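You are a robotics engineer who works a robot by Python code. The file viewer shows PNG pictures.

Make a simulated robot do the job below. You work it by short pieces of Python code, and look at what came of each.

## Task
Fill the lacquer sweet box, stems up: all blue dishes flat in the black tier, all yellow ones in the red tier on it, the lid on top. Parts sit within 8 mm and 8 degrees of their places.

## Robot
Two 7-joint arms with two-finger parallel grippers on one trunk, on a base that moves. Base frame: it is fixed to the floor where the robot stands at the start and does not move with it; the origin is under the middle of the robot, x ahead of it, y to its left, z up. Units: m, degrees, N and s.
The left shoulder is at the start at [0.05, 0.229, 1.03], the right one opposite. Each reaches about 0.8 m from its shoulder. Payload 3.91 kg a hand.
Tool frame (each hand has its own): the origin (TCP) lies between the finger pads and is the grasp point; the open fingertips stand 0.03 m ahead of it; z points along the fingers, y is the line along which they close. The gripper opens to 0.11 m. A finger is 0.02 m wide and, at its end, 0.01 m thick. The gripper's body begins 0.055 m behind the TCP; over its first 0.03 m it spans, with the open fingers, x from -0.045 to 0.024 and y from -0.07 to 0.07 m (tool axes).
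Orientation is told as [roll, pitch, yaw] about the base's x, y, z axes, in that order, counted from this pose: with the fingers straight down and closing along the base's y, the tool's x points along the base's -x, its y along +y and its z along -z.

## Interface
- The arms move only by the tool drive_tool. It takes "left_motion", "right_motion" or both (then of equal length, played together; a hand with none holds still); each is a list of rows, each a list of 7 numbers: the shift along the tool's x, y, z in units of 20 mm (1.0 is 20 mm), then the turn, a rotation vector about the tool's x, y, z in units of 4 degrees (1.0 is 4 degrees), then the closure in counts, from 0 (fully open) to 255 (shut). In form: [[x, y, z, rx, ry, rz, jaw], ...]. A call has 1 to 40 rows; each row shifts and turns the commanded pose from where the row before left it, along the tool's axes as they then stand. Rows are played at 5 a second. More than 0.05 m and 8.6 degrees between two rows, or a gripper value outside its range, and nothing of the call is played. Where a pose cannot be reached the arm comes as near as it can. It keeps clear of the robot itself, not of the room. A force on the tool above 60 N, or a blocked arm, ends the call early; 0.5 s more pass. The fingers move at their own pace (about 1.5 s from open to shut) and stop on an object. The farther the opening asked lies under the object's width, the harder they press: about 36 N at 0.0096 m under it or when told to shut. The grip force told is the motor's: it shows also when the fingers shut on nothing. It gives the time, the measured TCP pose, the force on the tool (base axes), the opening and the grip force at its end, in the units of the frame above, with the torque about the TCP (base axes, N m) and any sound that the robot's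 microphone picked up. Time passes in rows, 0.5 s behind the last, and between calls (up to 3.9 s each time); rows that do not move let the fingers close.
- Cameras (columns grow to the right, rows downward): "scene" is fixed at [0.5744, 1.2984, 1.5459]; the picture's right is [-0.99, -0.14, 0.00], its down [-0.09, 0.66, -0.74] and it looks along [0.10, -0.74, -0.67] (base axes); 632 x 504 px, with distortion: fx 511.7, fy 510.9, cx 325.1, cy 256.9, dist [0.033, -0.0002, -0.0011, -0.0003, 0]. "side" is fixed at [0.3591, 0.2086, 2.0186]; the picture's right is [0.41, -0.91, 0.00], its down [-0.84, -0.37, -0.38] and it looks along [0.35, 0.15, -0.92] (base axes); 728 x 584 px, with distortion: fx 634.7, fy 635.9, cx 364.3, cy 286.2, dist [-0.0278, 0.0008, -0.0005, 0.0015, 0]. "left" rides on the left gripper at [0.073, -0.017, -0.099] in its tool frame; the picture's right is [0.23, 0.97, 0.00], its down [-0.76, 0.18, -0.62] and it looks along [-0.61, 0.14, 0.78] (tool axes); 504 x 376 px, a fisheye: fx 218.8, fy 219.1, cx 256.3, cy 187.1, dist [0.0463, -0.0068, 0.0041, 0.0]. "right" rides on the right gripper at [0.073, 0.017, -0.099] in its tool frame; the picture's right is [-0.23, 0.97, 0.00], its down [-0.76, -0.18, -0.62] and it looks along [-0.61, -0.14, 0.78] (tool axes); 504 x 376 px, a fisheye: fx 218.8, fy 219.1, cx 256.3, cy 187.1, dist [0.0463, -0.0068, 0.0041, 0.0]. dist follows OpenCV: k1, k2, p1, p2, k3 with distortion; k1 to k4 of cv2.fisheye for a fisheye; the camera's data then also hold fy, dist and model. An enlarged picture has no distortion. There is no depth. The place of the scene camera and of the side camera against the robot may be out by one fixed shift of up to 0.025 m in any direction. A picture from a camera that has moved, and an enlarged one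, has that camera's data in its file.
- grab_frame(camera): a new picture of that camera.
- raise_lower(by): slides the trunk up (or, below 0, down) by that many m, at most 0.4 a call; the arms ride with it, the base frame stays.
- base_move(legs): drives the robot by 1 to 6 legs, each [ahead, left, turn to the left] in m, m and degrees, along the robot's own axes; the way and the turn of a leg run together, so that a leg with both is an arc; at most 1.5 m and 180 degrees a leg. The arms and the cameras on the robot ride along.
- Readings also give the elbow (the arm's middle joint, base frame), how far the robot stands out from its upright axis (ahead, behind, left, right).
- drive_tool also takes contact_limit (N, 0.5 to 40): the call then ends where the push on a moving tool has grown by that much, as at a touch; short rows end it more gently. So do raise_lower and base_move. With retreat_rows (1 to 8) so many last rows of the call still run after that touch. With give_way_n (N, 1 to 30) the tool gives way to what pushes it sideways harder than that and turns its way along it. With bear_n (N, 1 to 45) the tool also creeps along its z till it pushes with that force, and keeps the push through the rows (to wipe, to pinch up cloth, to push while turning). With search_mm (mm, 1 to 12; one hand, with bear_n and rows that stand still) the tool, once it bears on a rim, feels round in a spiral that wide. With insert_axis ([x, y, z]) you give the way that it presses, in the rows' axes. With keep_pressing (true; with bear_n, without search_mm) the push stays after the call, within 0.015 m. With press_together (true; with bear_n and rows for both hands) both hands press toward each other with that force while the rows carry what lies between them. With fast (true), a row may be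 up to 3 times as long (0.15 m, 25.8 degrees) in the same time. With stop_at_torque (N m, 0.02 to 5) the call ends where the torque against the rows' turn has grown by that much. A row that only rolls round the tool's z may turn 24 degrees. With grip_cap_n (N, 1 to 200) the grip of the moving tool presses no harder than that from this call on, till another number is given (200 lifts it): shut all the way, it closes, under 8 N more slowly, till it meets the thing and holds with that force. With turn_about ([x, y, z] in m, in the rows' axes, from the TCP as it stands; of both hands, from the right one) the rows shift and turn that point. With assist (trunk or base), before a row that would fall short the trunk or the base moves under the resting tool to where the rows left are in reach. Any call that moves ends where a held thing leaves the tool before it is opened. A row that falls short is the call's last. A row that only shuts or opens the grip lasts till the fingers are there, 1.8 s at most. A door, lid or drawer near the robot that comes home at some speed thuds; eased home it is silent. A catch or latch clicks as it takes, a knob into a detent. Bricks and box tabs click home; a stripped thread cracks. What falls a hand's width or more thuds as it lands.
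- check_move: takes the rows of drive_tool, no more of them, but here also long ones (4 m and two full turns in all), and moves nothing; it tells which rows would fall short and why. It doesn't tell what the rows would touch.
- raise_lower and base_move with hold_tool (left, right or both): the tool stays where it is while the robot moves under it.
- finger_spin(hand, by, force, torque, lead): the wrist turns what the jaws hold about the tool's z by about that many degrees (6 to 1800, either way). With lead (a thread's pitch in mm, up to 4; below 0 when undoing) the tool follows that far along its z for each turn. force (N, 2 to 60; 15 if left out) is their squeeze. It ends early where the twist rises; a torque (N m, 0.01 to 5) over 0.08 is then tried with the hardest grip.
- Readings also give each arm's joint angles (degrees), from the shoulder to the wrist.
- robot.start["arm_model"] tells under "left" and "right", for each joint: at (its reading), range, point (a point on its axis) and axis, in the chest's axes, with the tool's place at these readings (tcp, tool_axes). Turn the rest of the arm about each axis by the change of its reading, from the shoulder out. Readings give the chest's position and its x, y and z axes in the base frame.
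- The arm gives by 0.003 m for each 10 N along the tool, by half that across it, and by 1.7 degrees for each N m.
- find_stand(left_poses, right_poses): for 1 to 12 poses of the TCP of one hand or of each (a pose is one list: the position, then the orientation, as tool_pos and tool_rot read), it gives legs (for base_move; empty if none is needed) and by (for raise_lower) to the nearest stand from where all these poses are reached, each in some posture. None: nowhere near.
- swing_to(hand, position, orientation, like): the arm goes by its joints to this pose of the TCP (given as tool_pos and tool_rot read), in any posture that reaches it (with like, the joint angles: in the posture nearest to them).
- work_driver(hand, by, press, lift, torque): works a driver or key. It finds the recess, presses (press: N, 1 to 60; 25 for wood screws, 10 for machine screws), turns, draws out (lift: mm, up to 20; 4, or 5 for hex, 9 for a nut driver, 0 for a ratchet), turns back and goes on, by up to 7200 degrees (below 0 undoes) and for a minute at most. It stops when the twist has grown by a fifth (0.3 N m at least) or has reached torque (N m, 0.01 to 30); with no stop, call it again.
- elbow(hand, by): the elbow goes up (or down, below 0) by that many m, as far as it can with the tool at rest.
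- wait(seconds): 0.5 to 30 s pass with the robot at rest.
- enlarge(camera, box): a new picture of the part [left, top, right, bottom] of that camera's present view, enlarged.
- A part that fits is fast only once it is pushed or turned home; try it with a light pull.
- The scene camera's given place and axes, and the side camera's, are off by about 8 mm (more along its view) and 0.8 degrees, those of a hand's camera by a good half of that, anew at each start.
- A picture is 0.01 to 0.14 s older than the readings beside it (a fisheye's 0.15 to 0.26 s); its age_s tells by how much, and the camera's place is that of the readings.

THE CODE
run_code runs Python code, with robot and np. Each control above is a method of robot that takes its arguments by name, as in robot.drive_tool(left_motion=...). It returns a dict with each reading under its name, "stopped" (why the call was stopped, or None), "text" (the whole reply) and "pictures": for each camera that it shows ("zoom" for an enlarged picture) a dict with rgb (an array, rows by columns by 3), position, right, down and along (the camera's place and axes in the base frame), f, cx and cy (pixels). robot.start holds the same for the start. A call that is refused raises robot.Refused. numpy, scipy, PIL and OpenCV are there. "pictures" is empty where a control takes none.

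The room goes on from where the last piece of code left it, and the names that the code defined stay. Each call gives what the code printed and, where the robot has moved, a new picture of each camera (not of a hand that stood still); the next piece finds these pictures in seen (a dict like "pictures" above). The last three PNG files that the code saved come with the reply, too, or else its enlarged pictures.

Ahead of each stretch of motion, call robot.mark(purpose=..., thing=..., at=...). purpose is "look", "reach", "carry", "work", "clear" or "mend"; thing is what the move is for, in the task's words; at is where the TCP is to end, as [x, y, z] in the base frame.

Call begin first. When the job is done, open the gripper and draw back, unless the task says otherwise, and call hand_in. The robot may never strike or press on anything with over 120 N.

Request:
begin()

```text
The code runs in /workdir/runs/start0.
clock: 0.0
left_tool_pos: [0.2878, 0.3023, 1.0964]
left_tool_rot: [0.0, -0.1, 0.1]
left_force: [0.9, -0.7, 0.1]
left_moment: [-0.01, 0.02, -0.01]
left_gripper_width: 0.11
left_grasp_force: 0.1
left_joint angles: [3.2, 123.9, 32.6, 116.1, -42.9, 101.4, -139.6]
left_elbow: [0.0564, 0.4782, 1.2159]
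right_tool_pos: [0.3536, 0.0067, 1.0726]
right_tool_rot: [0.0, 0.0, 0.0]
right_force: [-0.3, -1.0, 0.6]
right_moment: [0.0, 0.01, -0.02]
right_gripper_width: 0.11
right_grasp_force: 0.1
right_joint angles: [112.2, 11.4, -71.6, 93.0, -65.5, 110.1, -90.3]
right_elbow: [0.3331, -0.2718, 1.1508]
trunk travel left (down, up): [-0.25, 0.253]
robot x, y, heading: [0.0034, -0.0001, -0.1]
stands out: [0.406, 0.295, 0.555, 0.332]
chest position: [-0.0, -0.0002, 1.0308]
chest axes: [[1.0, 0.0, 0.0], [0.0, 1.0, 0.0], [0.0, 0.0, 1.0]]
at 0 s; pictures: scene, right, left, side
```

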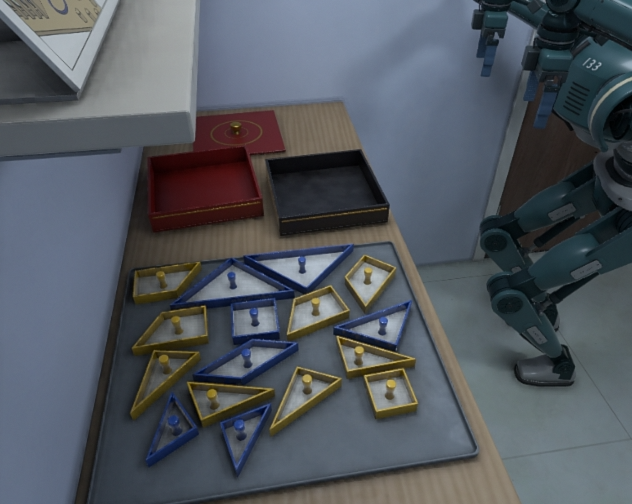

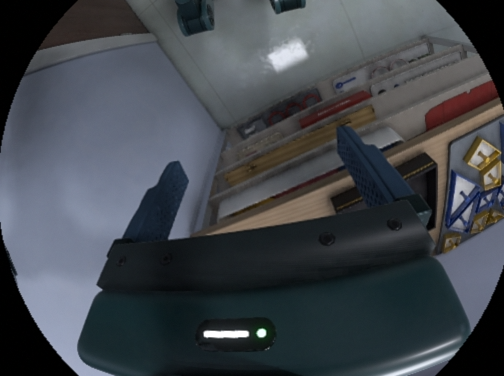

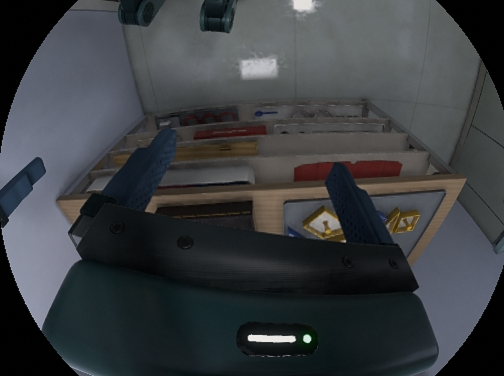

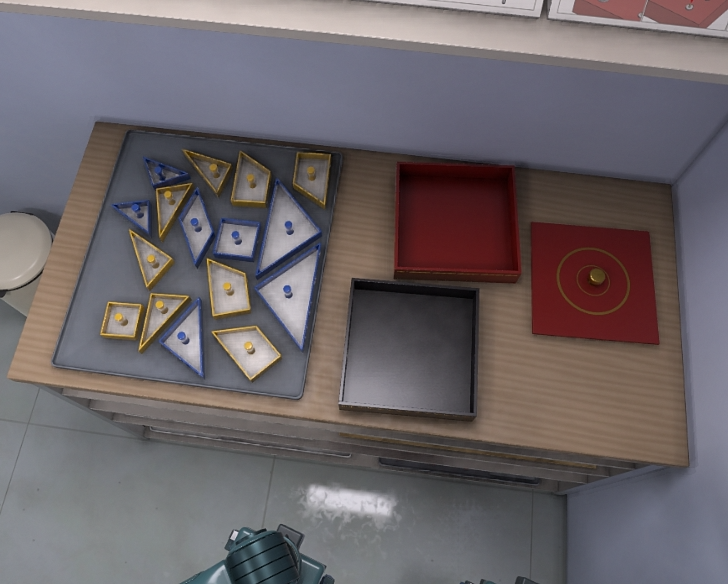

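```python
from PIL import Image
import cv2, json
print(robot.start.keys())
for k,v in robot.start['pictures'].items():
    print(k, {a:(b if a!='rgb' else b.shape) for a,b in v.items()})
print(robot.start['arm_model'])
r=robot.enlarge(camera='side', box=[40,110,360,410])
print(r['text']); z=r['pictures']['zoom']; print({a:(b if a!='rgb' else b.shape) for a,b in z.items()})
r=robot.enlarge(camera='side', box=[330,140,690,440])
r=robot.enlarge(camera='side', box=[300,0,728,100])
```

```text
dict_keys(['stopped', 'text', 'clock', 'left_tool_pos', 'left_tool_rot', 'left_force', 'left_moment', 'left_gripper_width', 'left_grasp_force', 'left_joint angles', 'left_elbow', 'right_tool_pos', 'right_tool_rot', 'right_force', 'right_moment', 'right_gripper_width', 'right_grasp_force', 'right_joint angles', 'right_elbow', 'trunk travel left (down, up)', 'robot x, y, heading', 'stands out', 'chest position', 'chest axes', 'pictures', 'arm_model'])
scene {'position': array([0.5744, 1.2984, 1.5459]), 'right': array([-0.9907, -0.1357,  0.    ]), 'down': array([-0.0905,  0.6609, -0.745 ]), 'along': array([ 0.1011, -0.7381, -0.6671]), 'f': 511.7, 'cx': 325.1, 'cy': 256.9, 'fy': 510.9, 'dist': array([ 0.033 , -0.0002, -0.0011, -0.0003,  0.    ]), 'model': 'radial', 'age_s': 0.109, 'rgb': (504, 632, 3)}
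right {'position': array([0.2791, 0.0234, 1.1728]), 'right': array([0.2277, 0.9737, 0.001 ]), 'down': array([ 0.7623, -0.1789,  0.622 ]), 'along': array([ 0.6059, -0.1409, -0.783 ]), 'f': 218.8, 'cx': 256.3, 'cy': 187.1, 'fy': 219.1, 'dist': array([ 0.0463, -0.0068,  0.0041,  0.    ]), 'model': 'fisheye', 'age_s': 0.19, 'rgb': (376, 504, 3)}
left {'position': array([0.2138, 0.2843, 1.1962]), 'right': array([-0.2269,  0.9739, -0.001 ]), 'down': array([0.7616, 0.1782, 0.6231]), 'along': array([ 0.6071,  0.1406, -0.7821]), 'f': 218.8, 'cx': 256.3, 'cy': 187.1, 'fy': 219.1, 'dist': array([ 0.0463, -0.0068,  0.0041,  0.    ]), 'model': 'fisheye', 'age_s': 0.183, 'rgb': (376, 504, 3)}
side {'position': array([0.3591, 0.2086, 2.0186]), 'right': array([ 0.4052, -0.9142,  0.    ]), 'down': array([-0.845 , -0.3745, -0.3818]), 'along': array([ 0.3491,  0.1547, -0.9242]), 'f': 634.7, 'cx': 364.3, 'cy': 286.2, 'fy': 635.9, 'dist': array([-0.0278,  0.0008, -0.0005,  0.0015,  0.    ]), 'model': 'radial', 'age_s': 0.097, 'rgb': (584, 728, 3)}
{'left': {'at': [3.21, 123.95, 32.61, 116.13, -42.92, 101.39, -139.58], 'range': [[-66.0, 170.0], [-23.0, 147.0], [-147.0, 147.0], [2.0, 144.0], [-164.0, 164.0], [-115.0, 115.0], [-172.0, 172.0]], 'point': [[0.05, 0.1646, 0.0], [0.05, 0.229, 0.0], [0.0471, 0.3061, 0.0519], [0.0566, 0.4801, 0.1827], [0.1349, 0.4314, 0.216], [0.2872, 0.3017, 0.2563], [0.2872, 0.3017, 0.2013]], 'axis': [[0.0, -1.0, 0.0], [0.9984, 0.0, 0.056], [0.0313, -0.8296, -0.5576], [0.5772, 0.4704, -0.6675], [-0.7463, 0.6356, -0.1975], [0.6483, 0.7614, 0.0001], [-0.0001, 0.0, 1.0]], 'slides': [False, False, False, False, False, False, False], 'tcp': [0.2872, 0.3017, 0.0663], 'tool_axes': [[-1.0, -0.0001, -0.0001], [-0.0001, 1.0, 0.0], [0.0001, 0.0, -1.0]]}, 'right': {'at': [112.24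, 11.39, -71.58, 93.01, -65.49, 110.05, -90.33], 'range': [[-66.0, 170.0], [-23.0, 147.0], [-147.0, 147.0], [2.0, 144.0], [-164.0, 164.0], [-115.0, 115.0], [-172.0, 172.0]], 'point': [[0.05, -0.1646, 0.0], [0.05, -0.229, 0.0], [0.1344, -0.2474, 0.0345], [0.3324, -0.2716, 0.1223], [0.3511, -0.1844, 0.1631], [0.3524, 0.0072, 0.2331], [0.3524, 0.0072, 0.1781]], 'axis': [[0.0, -1.0, 0.0], [0.3785, 0.0, -0.9256], [0.9074, -0.1975, 0.3711], [-0.4169, -0.3098, 0.8545], [0.0061, 0.9392, 0.3434], [-1.0, 0.0065, -0.0001], [0.0001, 0.0006, -1.0]], 'slides': [False, False, False, False, False, False, False], 'tcp': [0.3524, 0.0073, 0.0431], 'tool_axes': [[-1.0, 0.0007, -0.0001], [0.0007, 1.0, 0.0006], [0.0001, 0.0006, -1.0]]}}
1.92 times; it has an f, cx and cy of its own
{'position': array([0.3591, 0.2086, 2.0186]), 'right': array([ 0.4052, -0.9142,  0.    ]), 'down': array([-0.845 , -0.3745, -0.3818]), 'along': array([ 0.3491,  0.1547, -0.9242]), 'f': 1218.7, 'cx': 683.1, 'cy': 341.1, 'age_s': 0.097, 'rgb': (581, 728, 3)}
at 0 s; pictures: 002_zoom.png, 003_zoom.png, 004_zoom.png
```

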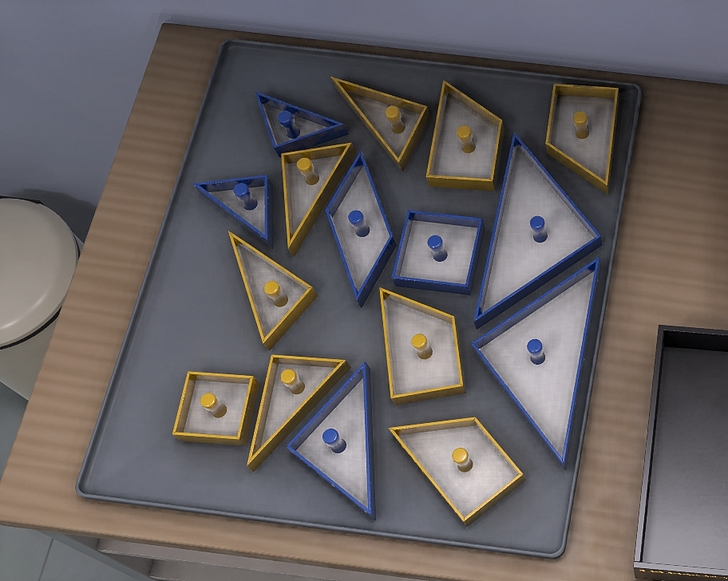

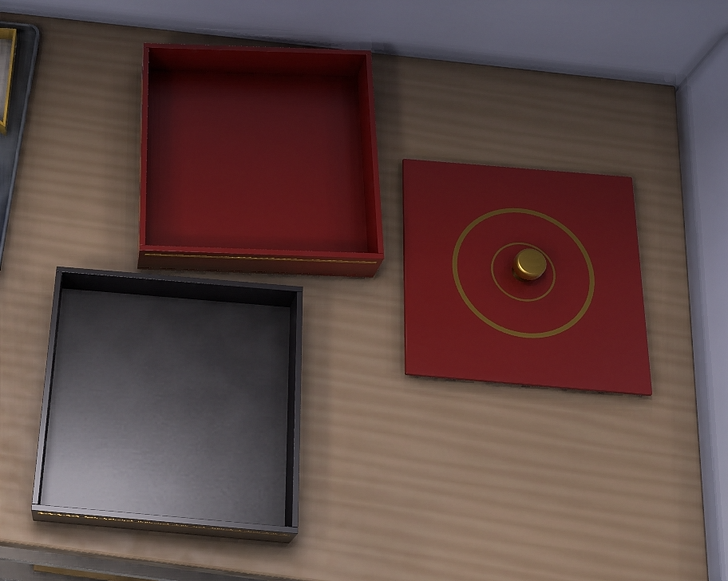

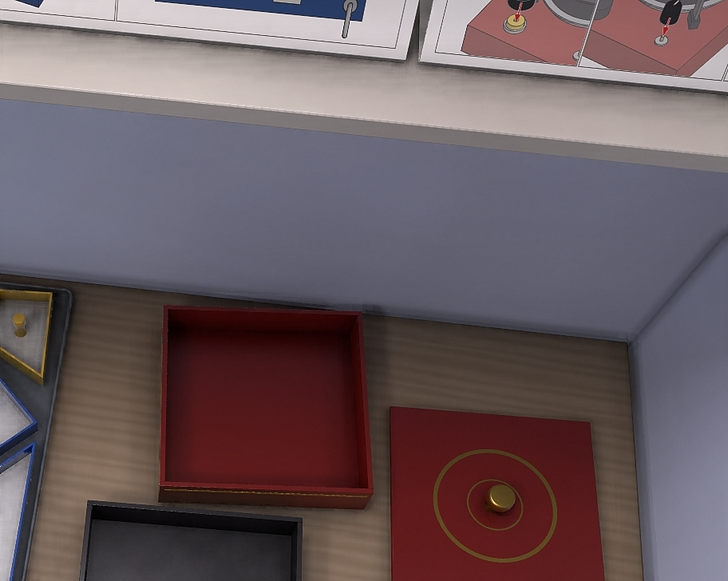

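```python
import os
print(os.getcwd(), os.listdir('.'))
def info(z): return {a:(b if a!='rgb' else b.shape) for a,b in z.items()}
def mosaic(cam, box, S=5.0, step=None):
    """undistorted mosaic; pinhole with f*S"""
    base=robot.start['pictures'][cam]
    H,W=base['rgb'].shape[:2]
    w,h=W/S,H/S
    tiles=[]
    xs=np.arange(box[0],box[2]-1,w*0.85); ys=np.arange(box[1],box[3]-1,h*0.85)
    for y in ys:
        for x in xs:
            x0=min(x,W-w); y0=min(y,H-h)
            z=robot.enlarge(camera=cam, box=[int(x0),int(y0),int(x0+w),int(y0+h)])['pictures']['zoom']
            tiles.append(z)
    F=base['f']*S
    cx=(base['cx']-box[0])*S; cy=(base['cy']-box[1])*S
    Wm=int((box[2]-box[0])*S); Hm=int((box[3]-box[1])*S)
    acc=np.zeros((Hm,Wm,3)); wt=np.zeros((Hm,Wm))
    for z in tiles:
        s=F/z['f']
        M=np.array([[s,0,cx-s*z['cx']],[0,s,cy-s*z['cy']]])
        hh,ww=z['rgb'].shape[:2]
        wy=np.minimum(np.arange(hh)+1,hh-np.arange(hh))[:,None]; wx=np.minimum(np.arange(ww)+1,ww-np.arange(ww))[None,:]
        wgt=(np.minimum(wy,40)*np.minimum(wx,40)).astype(np.float32)
        a=cv2.warpAffine(z['rgb'].astype(np.float32),M,(Wm,Hm),flags=cv2.INTER_CUBIC,borderMode=cv2.BORDER_REPLICATE)
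        b=cv2.warpAffine(wgt,M,(Wm,Hm),flags=cv2.INTER_LINEAR)
        acc+=a*b[...,None]; wt+=b
    img=np.clip(acc/np.maximum(wt,1e-6)[...,None],0,255).astype(np.uint8)
    return dict(rgb=img,position=np.array(tiles[0]['position']),right=np.array(tiles[0]['right']),down=np.array(tiles[0]['down']),along=np.array(tiles[0]['along']),f=F,cx=cx,cy=cy), tiles
MS,ts=mosaic('side',[0,110,700,480])
MC,tc=mosaic('scene',[80,90,520,504])
print(len(ts),len(tc)); 
for z in ts[:3]+tc[:3]: print(info(z))
Image.fromarray(MS['rgb']).save('MS.png'); Image.fromarray(MC['rgb']).save('MC.png')
print(MS['rgb'].shape, MC['rgb'].shape)
```

```text
/workdir/runs/start0 ['now.json', '.link', '.new', '.mark', '.shown', 'printed.txt', 'pics']
24 25
{'position': array([0.3591, 0.2086, 2.0186]), 'right': array([ 0.4052, -0.9142,  0.    ]), 'down': array([-0.845 , -0.3745, -0.3818]), 'along': array([ 0.3491,  0.1547, -0.9242]), 'f': 3099.8, 'cx': 1804.3, 'cy': 872.5, 'age_s': 0.097, 'rgb': (581, 728, 3)}
{'position': array([0.3591, 0.2086, 2.0186]), 'right': array([ 0.4052, -0.9142,  0.    ]), 'down': array([-0.845 , -0.3745, -0.3818]), 'along': array([ 0.3491,  0.1547, -0.9242]), 'f': 3126.3, 'cx': 1198.1, 'cy': 874.6, 'age_s': 0.097, 'rgb': (581, 728, 3)}
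{'position': array([0.3591, 0.2086, 2.0186]), 'right': array([ 0.4052, -0.9142,  0.    ]), 'down': array([-0.845 , -0.3745, -0.3818]), 'along': array([ 0.3491,  0.1547, -0.9242]), 'f': 3155.0, 'cx': 585.5, 'cy': 878.4, 'age_s': 0.097, 'rgb': (581, 728, 3)}
{'position': array([0.5744, 1.2984, 1.5459]), 'right': array([-0.9907, -0.1357,  0.    ]), 'down': array([-0.0905,  0.6609, -0.745 ]), 'along': array([ 0.1011, -0.7381, -0.6671]), 'f': 2586.1, 'cx': 1229.2, 'cy': 839.2, 'age_s': 0.109, 'rgb': (504, 632, 3)}
{'position': array([0.5744, 1.2984, 1.5459]), 'right': array([-0.9907, -0.1357,  0.    ]), 'down': array([-0.0905,  0.6609, -0.745 ]), 'along': array([ 0.1011, -0.7381, -0.6671]), 'f': 2575.8, 'cx': 692.6, 'cy': 838.9, 'age_s': 0.109, 'rgb': (504, 632, 3)}
{'position': array([0.5744, 1.2984, 1.5459]), 'right': array([-0.9907, -0.1357,  0.    ]), 'down': array([-0.0905,  0.6609, -0.745 ]), 'along': array([ 0.1011, -0.7381, -0.6671]), 'f': 2551.0, 'cx': 154.8, 'cy': 833.5, 'age_s': 0.109, 'rgb': (504, 632, 3)}
(1850, 3500, 3) (2070, 2200, 3)
at 0 s; pictures: none, as the robot has not moved
```

```python
def crop(img,box,name,scale=1.0,grid=100):
    a=np.ascontiguousarray(img[box[1]:box[3],box[0]:box[2]])
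    a=cv2.resize(a,None,fx=scale,fy=scale,interpolation=cv2.INTER_CUBIC if scale>=1 else cv2.INTER_AREA)
    if grid:
        for x in range((box[0]//grid+1)*grid,box[2],grid):
            X=int((x-box[0])*scale); cv2.line(a,(X,0),(X,8),(255,255,255),1); cv2.putText(a,str(x),(X-14,20),0,0.35,(255,255,255),1)
        for y in range((box[1]//grid+1)*grid,box[3],grid):
            Y=int((y-box[1])*scale); cv2.line(a,(0,Y),(8,Y),(255,255,255),1); cv2.putText(a,str(y),(10,Y+4),0,0.35,(255,255,255),1)
    Image.fromarray(a).save(name)
crop(MS['rgb'],[300,100,1750,1450],'a.png',0.9)
crop(MC['rgb'],[150,700,1850,2000],'b.png',0.8)
crop(MC['rgb'],[200,0,1700,800],'c.png',0.9)
```

```text
at 0 s; pictures: a.png, b.png, c.png
```

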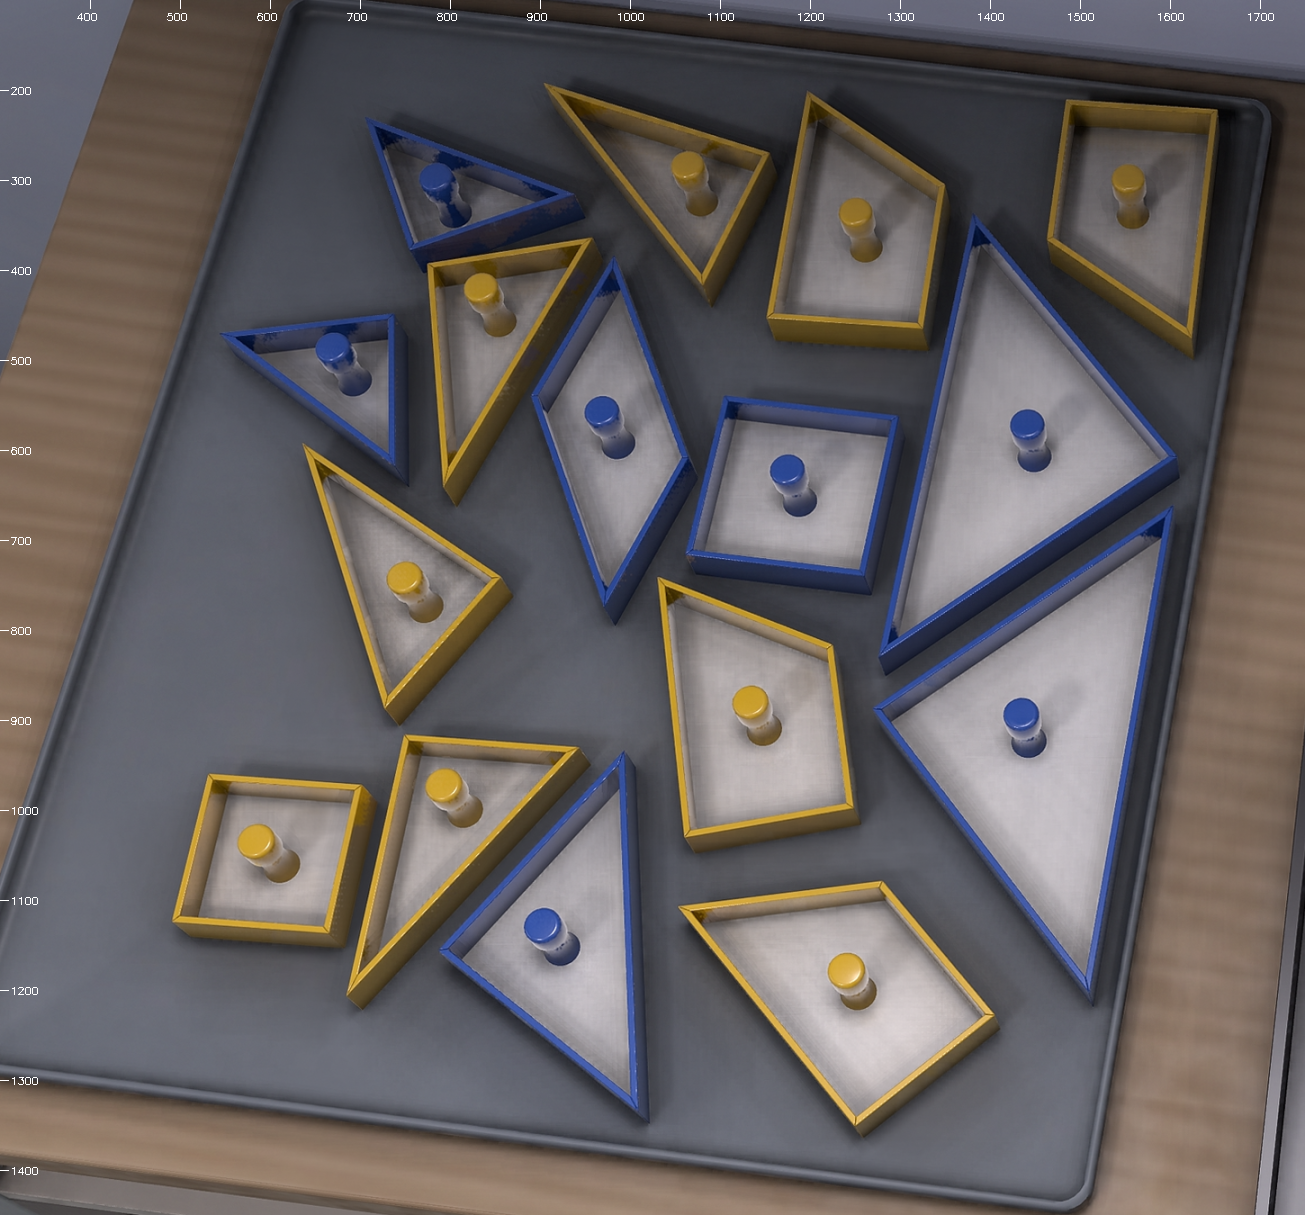

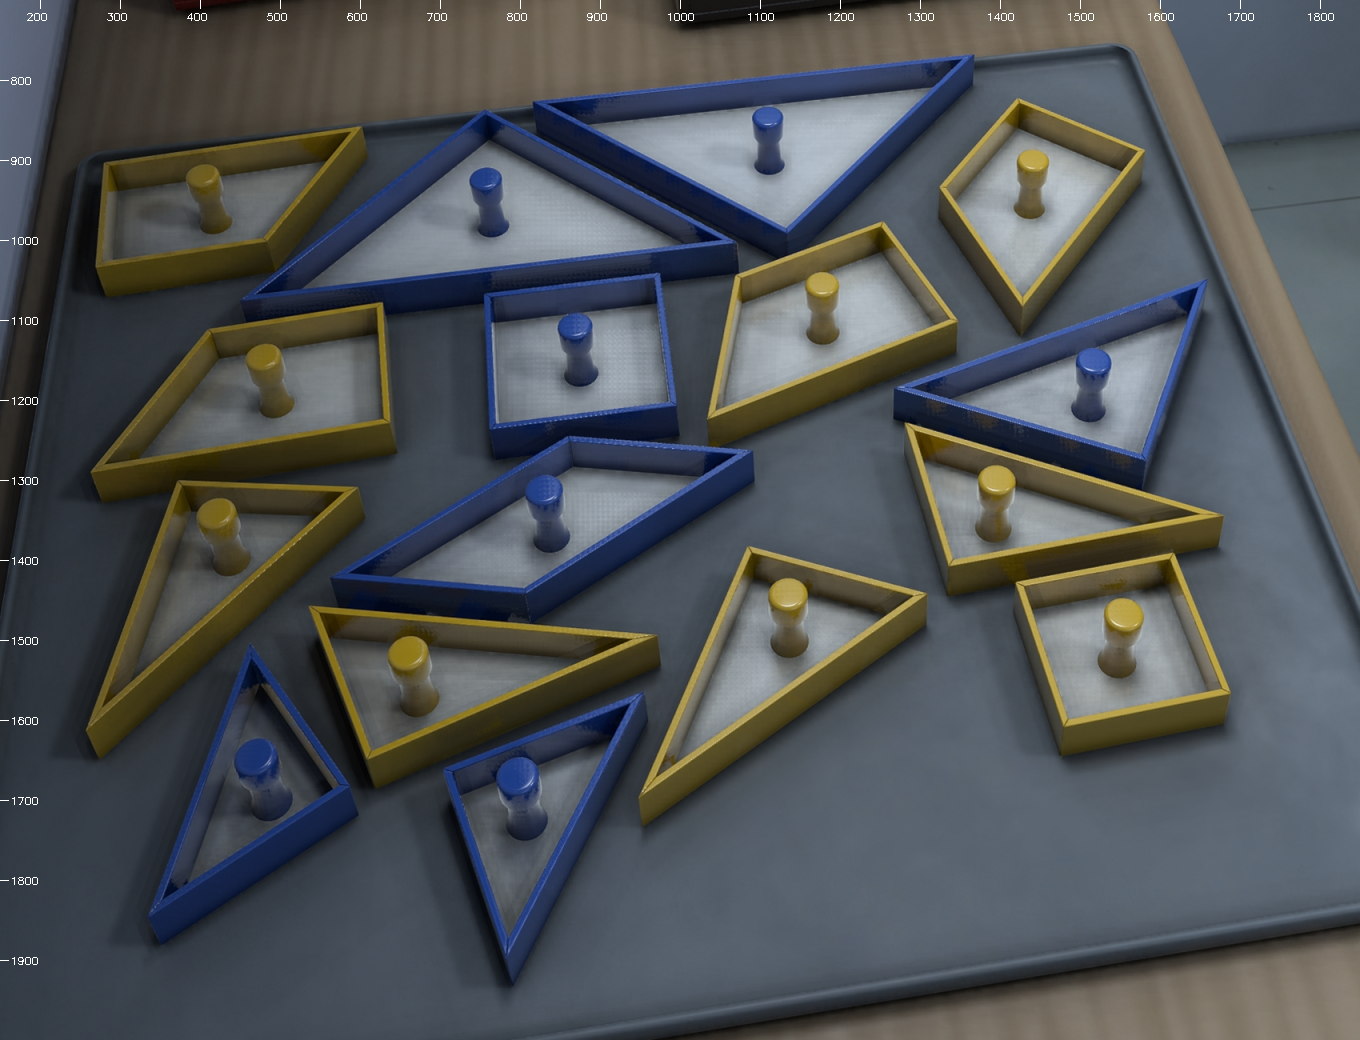

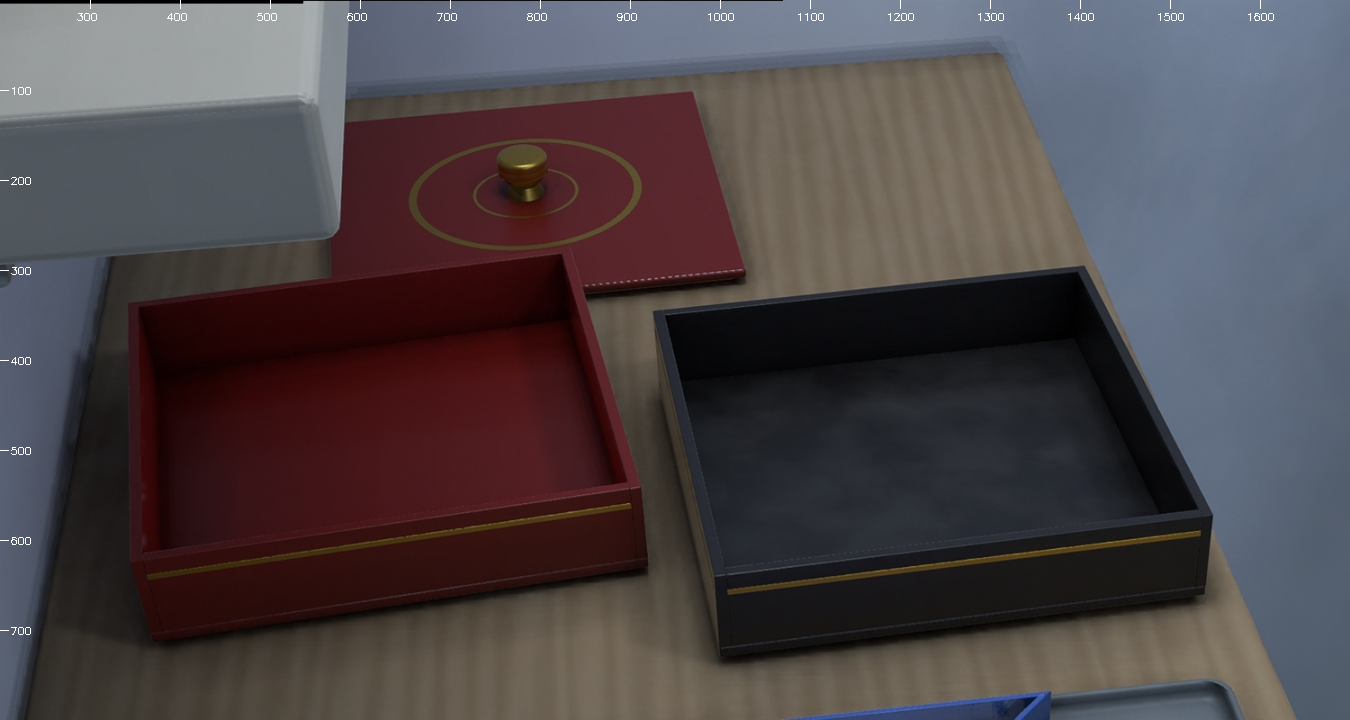

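```python
P0={
'BL1':([(1176,456),(974,215),(879,655)],(1027,424),[(486,112),(241,299),(735,240)],(486,178)),
'BL2':([(875,709),(1090,993),(1172,508)],(1021,712),[(787,231),(973,56),(534,102)],(767,117)),
'BM':([(441,949),(640,1108),(623,752)],(542,923),[(1144,459),(1206,281),(894,387)],(1094,360)),
'BQ':([(724,397),(687,554),(868,574),(897,416)],(787,469),[(492,429),(675,404),(658,274),(485,295)],(575,325)),
'BP':([(612,257),(532,396),(607,604),(689,457)],(601,411),[(332,577),(527,592),(753,450),(568,437)],(544,487)),
'BS1':([(412,250),(575,193),(367,118)],(435,179),[(350,786),(251,646),(150,912)],(256,755)),
'BS2':([(394,315),(220,334),(394,467)],(333,348),[(444,770),(509,955),(642,694)],(518,773)),
'YT1':([(770,152),(545,84),(703,284)],(687,166),[(179,481),(87,733),(358,487)],(216,513)),
'YT2':([(428,264),(445,487),(593,238)],(481,288),[(368,759),(657,635),(310,606)],(407,652)),
'YT3':([(502,577),(304,445),(387,708)],(404,577),[(749,548),(640,798),(926,594)],(788,593)),
'YT4':([(406,736),(347,994),(580,747)],(443,784),[(949,564),(1222,515),(905,423)],(995,479)),
'YQ1':([(808,93),(767,316),(923,325),(944,184)],(855,213),[(92,470),(390,421),(382,303),(209,331)],(263,356)),
'YQ2':([(1190,337),(1218,109),(1067,100),(1048,241)],(1128,179),[(361,127),(104,162),(97,266),(268,239)],(203,175)),
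'YQ3':([(658,578),(685,836),(853,806),(832,645)],(750,701),[(708,416),(957,321),(884,223),(736,276)],(822,284)),
'YQ4':([(679,907),(856,1126),(995,1016),(882,882)],(846,970),[(1022,306),(1144,150),(1019,99),(940,188)],(1033,161)),
'YS':([(209,774),(173,920),(329,932),(362,785)],(256,841),[(1064,725),(1229,691),(1173,554),(1015,583)],(1123,613)),
}
ua=lambda p: np.array(p)/0.9+[300,100]
ub=lambda p: np.array(p)/0.8+[150,700]
def ray(c,uv):
    uv=np.atleast_2d(uv).astype(float)
    x=(uv[:,0]-c['cx'])/c['f']; y=(uv[:,1]-c['cy'])/c.get('fy',c['f'])
    if c.get('model')=='fisheye':
        K=np.array([[c['f'],0,c['cx']],[0,c['fy'],c['cy']],[0,0,1.]])
        td=np.hypot(x,y); th=td.copy(); k=c['dist']
        for _ in range(20): th=td/(1+k[0]*th**2+k[1]*th**4+k[2]*th**6+k[3]*th**8)
        s=np.sin(th)/np.maximum(td,1e-9)
        d=np.outer(x*s,c['right'])+np.outer(y*s,c['down'])+np.outer(np.cos(th),c['along'])
    else:
        if c.get('model')=='radial':
            K=np.array([[c['f'],0,c['cx']],[0,c['fy'],c['cy']],[0,0,1.]])
            u=cv2.undistortPoints(uv.reshape(-1,1,2),K,np.array(c['dist'])).reshape(-1,2); x,y=u[:,0],u[:,1]
        d=np.outer(x,c['right'])+np.outer(y,c['down'])+np.array(c['along'])
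    return d/np.linalg.norm(d,axis=1,keepdims=True)
def proj(c,P):
    P=np.atleast_2d(P)-c['position']
    X=P@c['right'];Y=P@c['down'];Z=P@c['along']
    if c.get('model')=='fisheye':
        r=np.hypot(X,Y); th=np.arctan2(r,Z); k=c['dist']
        td=th*(1+k[0]*th**2+k[1]*th**4+k[2]*th**6+k[3]*th**8)
        return np.c_[c['f']*td*X/r+c['cx'],c['fy']*td*Y/r+c['cy']]
    x,y=X/Z,Y/Z
    if c.get('model')=='radial':
        k1,k2,p1,p2,k3=c['dist']; r2=x*x+y*y; q=1+k1*r2+k2*r2**2+k3*r2**3
        x,y=x*q+2*p1*x*y+p2*(r2+2*x*x), y*q+p1*(r2+2*y*y)+2*p2*x*y
    return np.c_[c['f']*x+c['cx'],c.get('fy',c['f'])*y+c['cy']]
def onz(c,uv,z):
    d=ray(c,uv); t=(z-c['position'][2])/d[:,2]; return c['position']+d*t[:,None]
def tri(cs,uvs):
    A=np.zeros((3,3));b=np.zeros(3);ds=[]
    for c,uv in zip(cs,uvs):
        d=ray(c,uv)[0]; M=np.eye(3)-np.outer(d,d); A+=M; b+=M@c['position']; ds.append(M)
    p=np.linalg.solve(A,b)
    return p, max(np.linalg.norm(M@(p-c['position'])) for M,c in zip(ds,cs))
np.set_printoptions(precision=4,suppress=True,linewidth=160)
for k,(a,sa,b,sb) in P0.items():
    pts=[tri([MS,MC],[ua(p),ub(q)]) for p,q in zip(a,b)]
    s=tri([MS,MC],[ua(sa),ub(sb)])
    V=np.array([p[0] for p in pts])
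    print(k,'z',V[:,2],'edges',np.linalg.norm(np.roll(V,-1,0)-V,axis=1),'stem',s[0],round(s[1],4))
crop(MS['rgb'],[1650,200,3400,1600],'a.png',0.8)
```

```text
BL1 z [0.8343 0.8346 0.8383] edges [0.1646 0.2345 0.1661] stem [0.8588 0.6041 0.8511] 0.0041
BL2 z [0.8374 0.8354 0.8349] edges [0.1648 0.2339 0.1656] stem [0.7294 0.5426 0.852 ] 0.0039
BM z [0.8399 0.8377 0.8389] edges [0.1153 0.1626 0.1153] stem [0.5578 0.6857 0.8553] 0.0045
BQ z [0.8366 0.8376 0.8354 0.836 ] edges [0.0817 0.0835 0.0816 0.0822] stem [0.7926 0.6937 0.8524] 0.0046
BP z [0.8369 0.8377 0.838  0.8365] edges [0.0817 0.1161 0.0818 0.1164] stem [0.7836 0.7857 0.8536] 0.0048
BS1 z [0.8362 0.8349 0.8367] edges [0.0813 0.1135 0.0805] stem [0.8608 0.9212 0.8518] 0.0053
BS2 z [0.8368 0.8394 0.8372] edges [0.0811 0.1132 0.0807] stem [0.761  0.9161 0.8538] 0.0057
YT1 z [0.8351 0.8334 0.8363] edges [0.1212 0.1447 0.0788] stem [0.917  0.8152 0.8506] 0.0049
YT2 z [0.8369 0.8376 0.8358] edges [0.1206 0.1444 0.0787] stem [0.8177 0.8703 0.8522] 0.0053
YT3 z [0.8373 0.8378 0.8385] edges [0.1201 0.1429 0.0778] stem [0.6736 0.8246 0.8545] 0.0053
YT4 z [0.8395 0.8406 0.8381] edges [0.119  0.1435 0.0778] stem [0.5956 0.7572 0.855 ] 0.0045
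YQ1 z [0.8347 0.837  0.8358 0.8345] edges [0.1278 0.0741 0.0793 0.0872] stem [0.9272 0.7294 0.8506] 0.0042
YQ2 z [0.8349 0.8339 0.834  0.8353] edges [0.1286 0.0745 0.0809 0.0867] stem [0.998  0.6193 0.8495] 0.0037
YQ3 z [0.8387 0.8383 0.8371 0.8369] edges [0.1262 0.0738 0.0789 0.0874] stem [0.6848 0.6542 0.8531] 0.0044
YQ4 z [0.8381 0.8376 0.8366 0.8369] edges [0.1274 0.0736 0.0798 0.0882] stem [0.5933 0.5578 0.8526] 0.0036
YS z [0.8412 0.8421 0.8399 0.8395] edges [0.0675 0.0677 0.068  0.0681] stem [0.5398 0.8172 0.856 ] 0.0047
at 0 s; pictures: a.png
```

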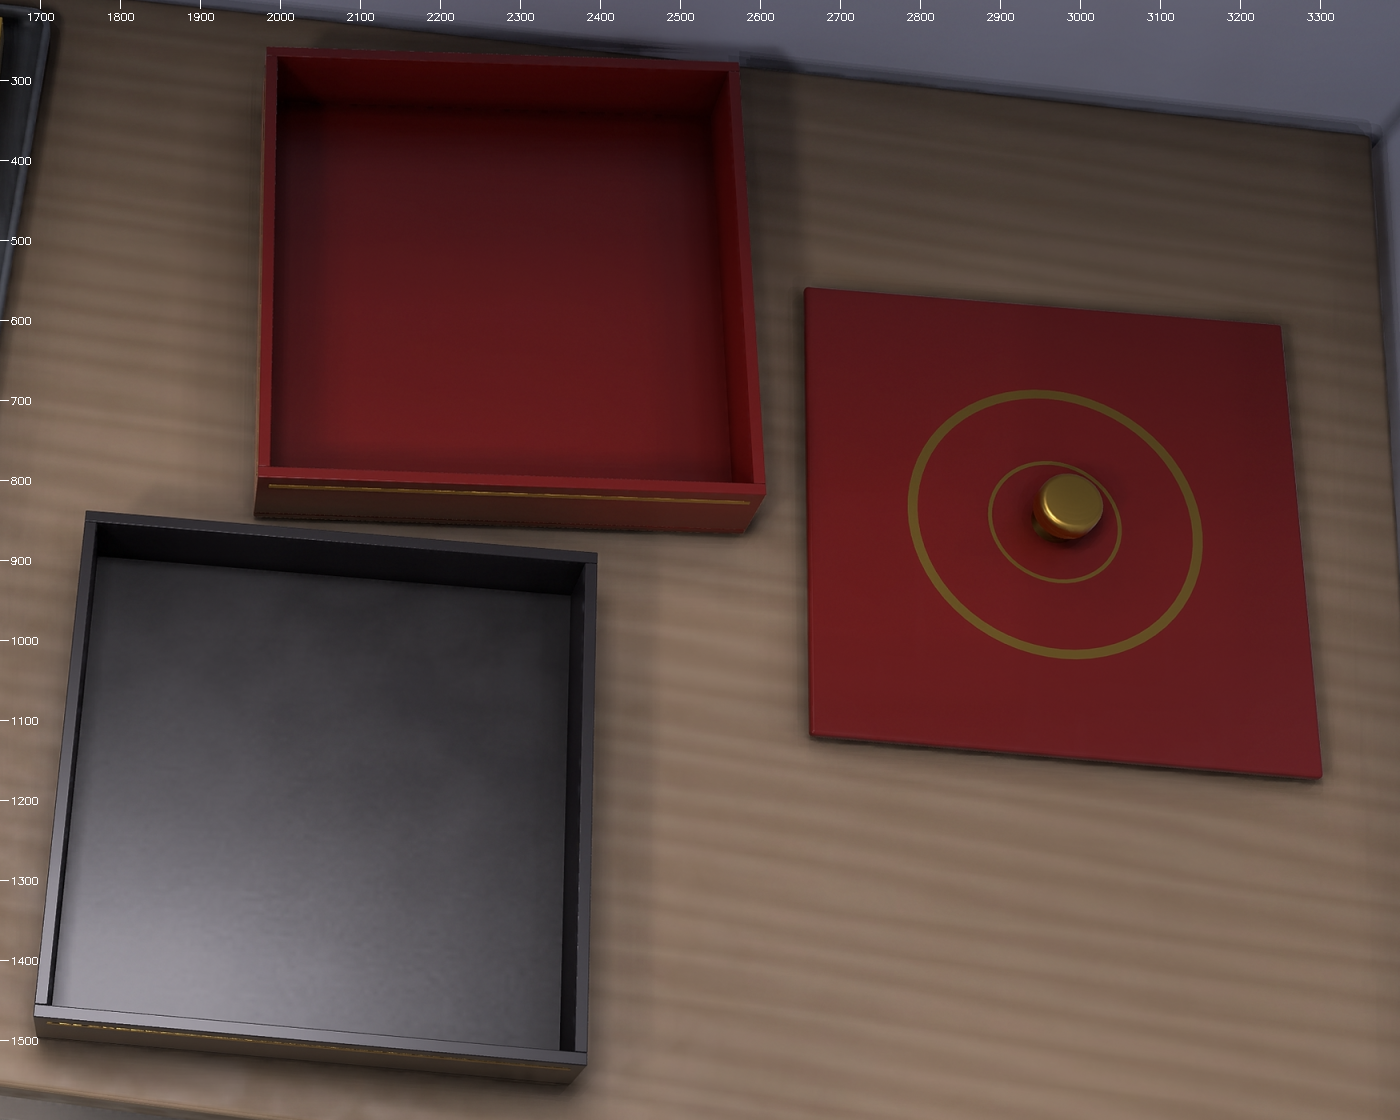

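```python
ua2=lambda p: np.array(p)/0.8+[1650,200]
uc=lambda p: np.array(p)/0.9+[200,0]
T0={'red_o':([(267,47),(258,476),(766,494),(738,62)],[(131,562),(641,487),(574,247),(128,304)]),
'red_i':([(278,56),(270,466),(754,484),(729,71)],[(142,552),(628,482),(563,254),(139,309)]),
'blk_o':([(86,511),(34,1016),(587,1065),(597,553)],[(716,576),(1213,515),(1085,266),(654,311)]),
'blk_i':([(96,522),(47,1004),(575,1051),(585,562)],[(726,567),(1198,510),(1077,273),(665,315)]),
'lid':([(810,734),(1322,776)],[(745,270),(693,92)]),
'knob':([(1072,502)],[(522,156)]),
'blk_floor':([(571,596)],[(681,381)]),
}
for k,(a,b) in T0.items():
    pts=[tri([MS,MC],[ua2(p),uc(q)]) for p,q in zip(a,b)]
    V=np.array([p[0] for p in pts])
    print(k,V,'edges',np.linalg.norm(np.roll(V,-1,0)-V,axis=1),[round(p[1],4) for p in pts])
S0=robot.start['pictures']
print('counter', onz(S0['side'],[(96,122),(8,379),(688,466),(672,184)],0.812))
robot.enlarge(camera='scene', box=[440,0,632,150])
robot.enlarge(camera='side', box=[200,490,380,584])
robot.enlarge(camera='scene', box=[0,0,260,200])
```

```text
red_o [[1.085  0.4551 0.862 ]
 [0.8505 0.3618 0.8638]
 [0.9446 0.1276 0.8626]
 [1.1811 0.2215 0.8602]] edges [0.2524 0.2524 0.2544 0.2526] [np.float64(0.0028), np.float64(0.0028), np.float64(0.0024), np.float64(0.0016)]
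red_i [[1.082  0.4474 0.8626]
 [0.858  0.3585 0.8638]
 [0.9489 0.1347 0.8612]
 [1.1741 0.224  0.8592]] edges [0.2411 0.2416 0.2423 0.2416] [np.float64(0.0026), np.float64(0.0028), np.float64(0.0017), np.float64(0.0019)]
blk_o [[0.7974 0.4319 0.8657]
 [0.5602 0.3506 0.8661]
 [0.6432 0.112  0.8638]
 [0.881  0.1935 0.8635]] edges [0.2507 0.2526 0.2514 0.2526] [np.float64(0.0033), np.float64(0.0025), np.float64(0.0013), np.float64(0.0019)]
blk_i [[0.7938 0.4249 0.8662]
 [0.5677 0.3474 0.8662]
 [0.6471 0.1191 0.863 ]
 [0.8738 0.1973 0.8637]] edges [0.239  0.2418 0.2398 0.2413] [np.float64(0.0033), np.float64(0.0024), np.float64(0.0013), np.float64(0.002)]
lid [[ 0.8553  0.0629  0.8161]
 [ 0.9389 -0.176   0.8135]] edges [0.2531 0.2531] [np.float64(0.0004), np.float64(0.0001)]
knob [[ 1.0161 -0.0167  0.8412]] edges [0.] [np.float64(0.0005)]
blk_floor [[0.8699 0.1971 0.8214]] edges [0.] [np.float64(0.0043)]
counter [[ 0.9385  1.1477  0.812 ]
 [ 0.3516  0.9701  0.812 ]
 [ 0.7284 -0.284   0.812 ]
 [ 1.3145 -0.1134  0.812 ]]
at 0 s; pictures: 054_zoom.png, 055_zoom.png, 056_zoom.png
```

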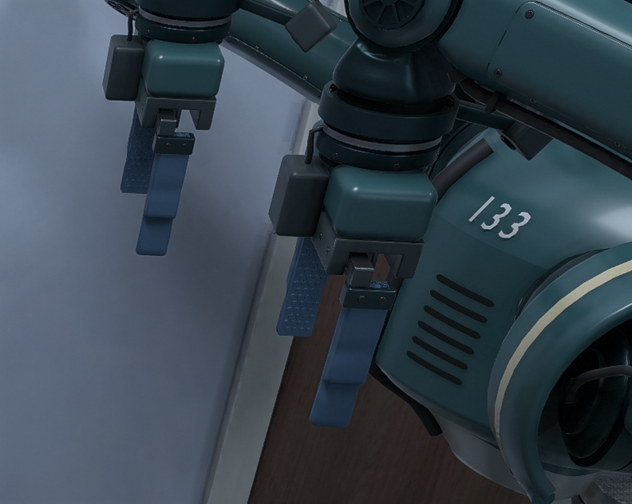

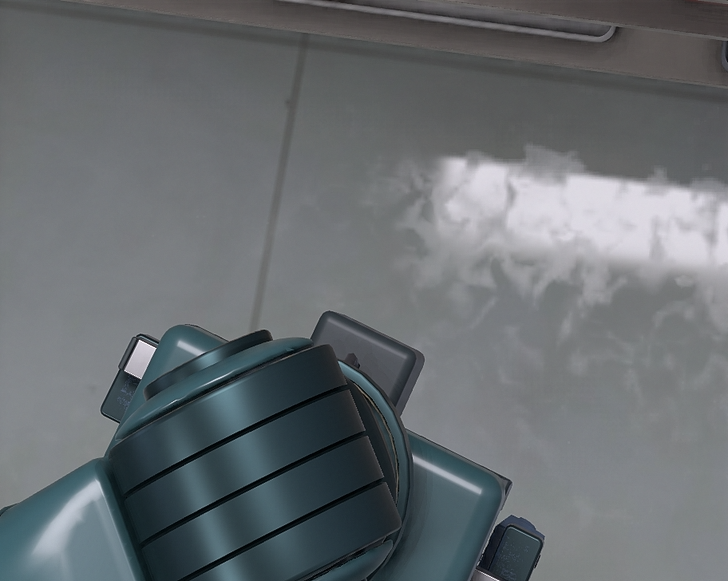

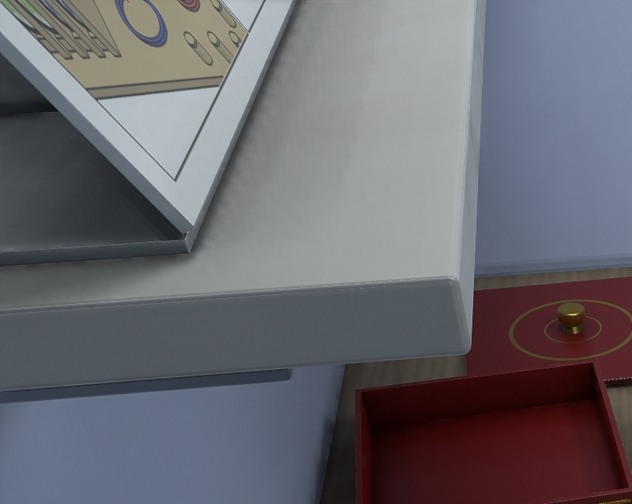

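```python
th0=np.radians(16.7); U=np.array([np.cos(th0),np.sin(th0),0]); Vv=np.array([-np.sin(th0),np.cos(th0),0])
def uvz(p): p=np.atleast_2d(p); return np.c_[p@U,p@Vv,p[:,2]]
z=robot.enlarge(camera='side', box=[300,0,728,100])['pictures']['zoom']
def plane_hit(c1,l,c2,uv):
    d=ray(c1,l); n=np.cross(d[0],d[1]); r=ray(c2,uv)[0]
    t=n@(c1['position']-c2['position'])/(n@r); return c2['position']+t*r
print('shelf top',uvz(plane_hit(z,[(0,81),(728,155)],S0['scene'],(190,113))))
print('shelf bottom',uvz(plane_hit(z,[(0,99),(728,171)],S0['scene'],(194,144))))
sc=S0['scene']
def ony(c,uv,y):
    d=ray(c,uv); t=(y-c['position'][1])/d[:,1]; return c['position']+d*t[:,None]
print('toe',onz(sc,[(514,372),(574,378)],0.03)); print('knee',ony(sc,[(487,288)],0.12),ony(sc,[(480,238)],-0.12))
for nm,p in [('YQ2',[0.998,0.6193,0.866]),('YQ1',[0.927,0.729,0.866]),('BS1',[0.86,0.92,0.866])]:
    for pit in (0,-20,-35):
        try:
            r=robot.find_stand(left_poses=[p+[0,pit,16.7]])
            print(nm,pit,r['text'])
        except Exception as e: print(nm,pit,'E',e)
r=robot.find_stand(left_poses=[[0.998,0.6193,0.866,0,0,16.7],[0.72,0.27,0.92,0,0,16.7],[0.86,0.92,0.866,0,0,16.7]]); print(r)
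robot.enlarge(camera='scene', box=[440,130,632,420])
```

```text
shelf top [[0.9454 0.8937 1.4577]]
shelf bottom [[0.9485 0.8747 1.4344]]
toe [[ 0.0601  0.1359  0.03  ]
 [-0.1418  0.1323  0.03  ]]
knee [[0.2293 0.12   0.4126]] [[ 0.2308 -0.12    0.4165]]
YQ2 0 legs: None
by: None
YQ2 -20 legs: [[0.225, 0.3, 0.0], [0.0, 0.0, -60.0]]
by: 0.0
YQ2 -35 legs: [[0.225, 0.3, 0.0], [0.0, 0.0, -60.0]]
by: 0.0
YQ1 0 legs: [[0.15, 0.525, 0.0], [0.0, 0.0, -60.0]]
by: 0.0
YQ1 -20 legs: [[0.225, 0.3, 0.0], [0.0, 0.0, -30.0]]
by: 0.0
YQ1 -35 legs: [[0.225, 0.3, 0.0], [0.0, 0.0, -30.0]]
by: 0.0
BS1 0 legs: [[0.075, 0.75, 0.0], [0.0, 0.0, -60.0]]
by: 0.0
BS1 -20 legs: [[0.15, 0.525, 0.0], [0.0, 0.0, -30.0]]
by: 0.0
BS1 -35 legs: [[0.15, 0.525, 0.0], [0.0, 0.0, -30.0]]
by: 0.0
{'stopped': None, 'text': 'legs: None\nby: None', 'legs': None, 'by': None, 'pictures': {}}
at 0 s; pictures: scene, side, 057_zoom.png, 068_zoom.png
```

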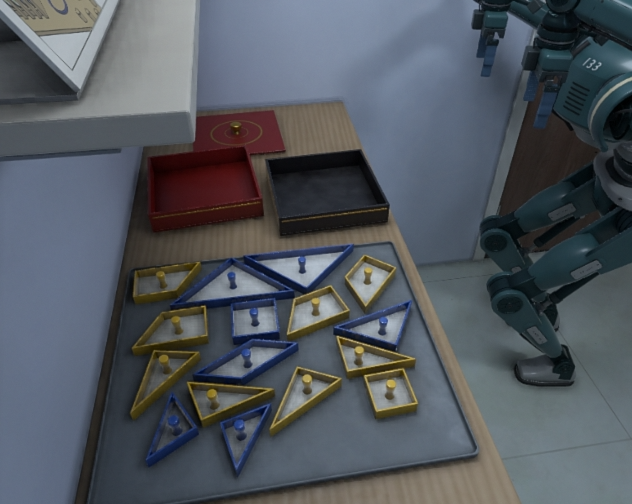

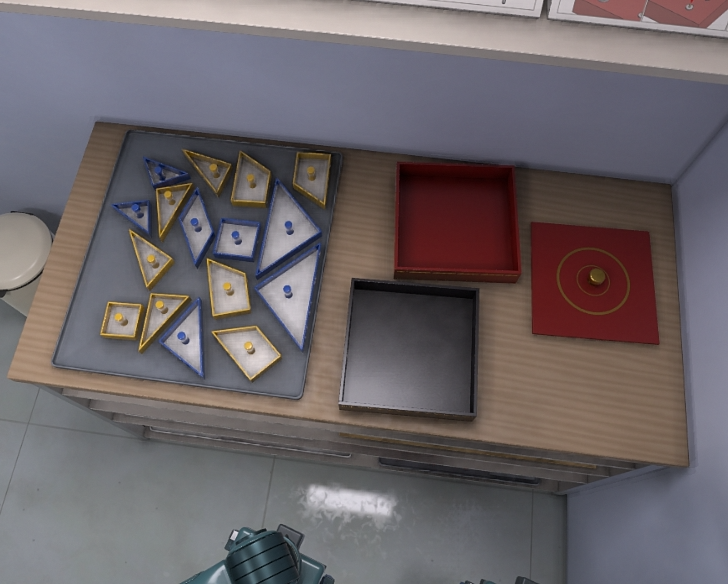

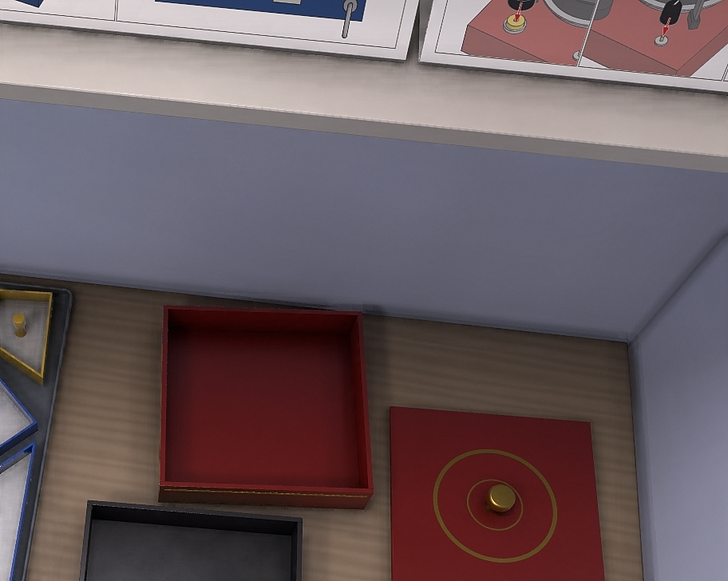

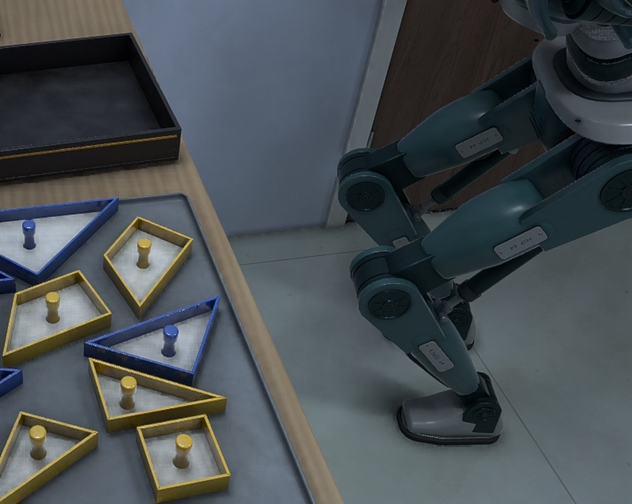

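```python
zl=robot.enlarge(camera='scene', box=[505,55,585,135])['pictures']['zoom']
zr=robot.enlarge(camera='scene', box=[455,15,525,85])['pictures']['zoom']
zs=robot.enlarge(camera='scene', box=[345,350,435,425])['pictures']['zoom']
print(info(zl),info(zr),info(zs))
print('cabinet foot',uvz(onz(S0['side'],[(147,438),(565,495)],0.0)))
print('bin',uvz(onz(S0['side'],[(50,245),(20,288)],0.4)))
```

```text
{'position': array([0.5744, 1.2984, 1.5459]), 'right': array([-0.9907, -0.1357,  0.    ]), 'down': array([-0.0905,  0.6609, -0.745 ]), 'along': array([ 0.1011, -0.7381, -0.6671]), 'f': 3246.6, 'cx': -1065.7, 'cy': 1269.7, 'age_s': 0.109, 'rgb': (504, 632, 3)} {'position': array([0.5744, 1.2984, 1.5459]), 'right': array([-0.9907, -0.1357,  0.    ]), 'down': array([-0.0905,  0.6609, -0.745 ]), 'along': array([ 0.1011, -0.7381, -0.6671]), 'f': 3728.4, 'cx': -874.8, 'cy': 1746.4, 'age_s': 0.109, 'rgb': (504, 632, 3)} {'position': array([0.5744, 1.2984, 1.5459]), 'right': array([-0.9907, -0.1357,  0.    ]), 'down': array([-0.0905,  0.6609, -0.745 ]), 'along': array([ 0.1011, -0.7381, -0.6671]), 'f': 3448.2, 'cx': -120.6, 'cy': -627.5, 'age_s': 0.109, 'rgb': (504, 632, 3)}
cabinet foot [[ 0.6329  0.816   0.    ]
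 [ 0.6266 -0.4904  0.    ]]
bin [[1.0806 1.0888 0.4   ]
 [0.9414 1.1313 0.4   ]]
at 0 s; pictures: 070_zoom.png, 071_zoom.png, 072_zoom.png
```

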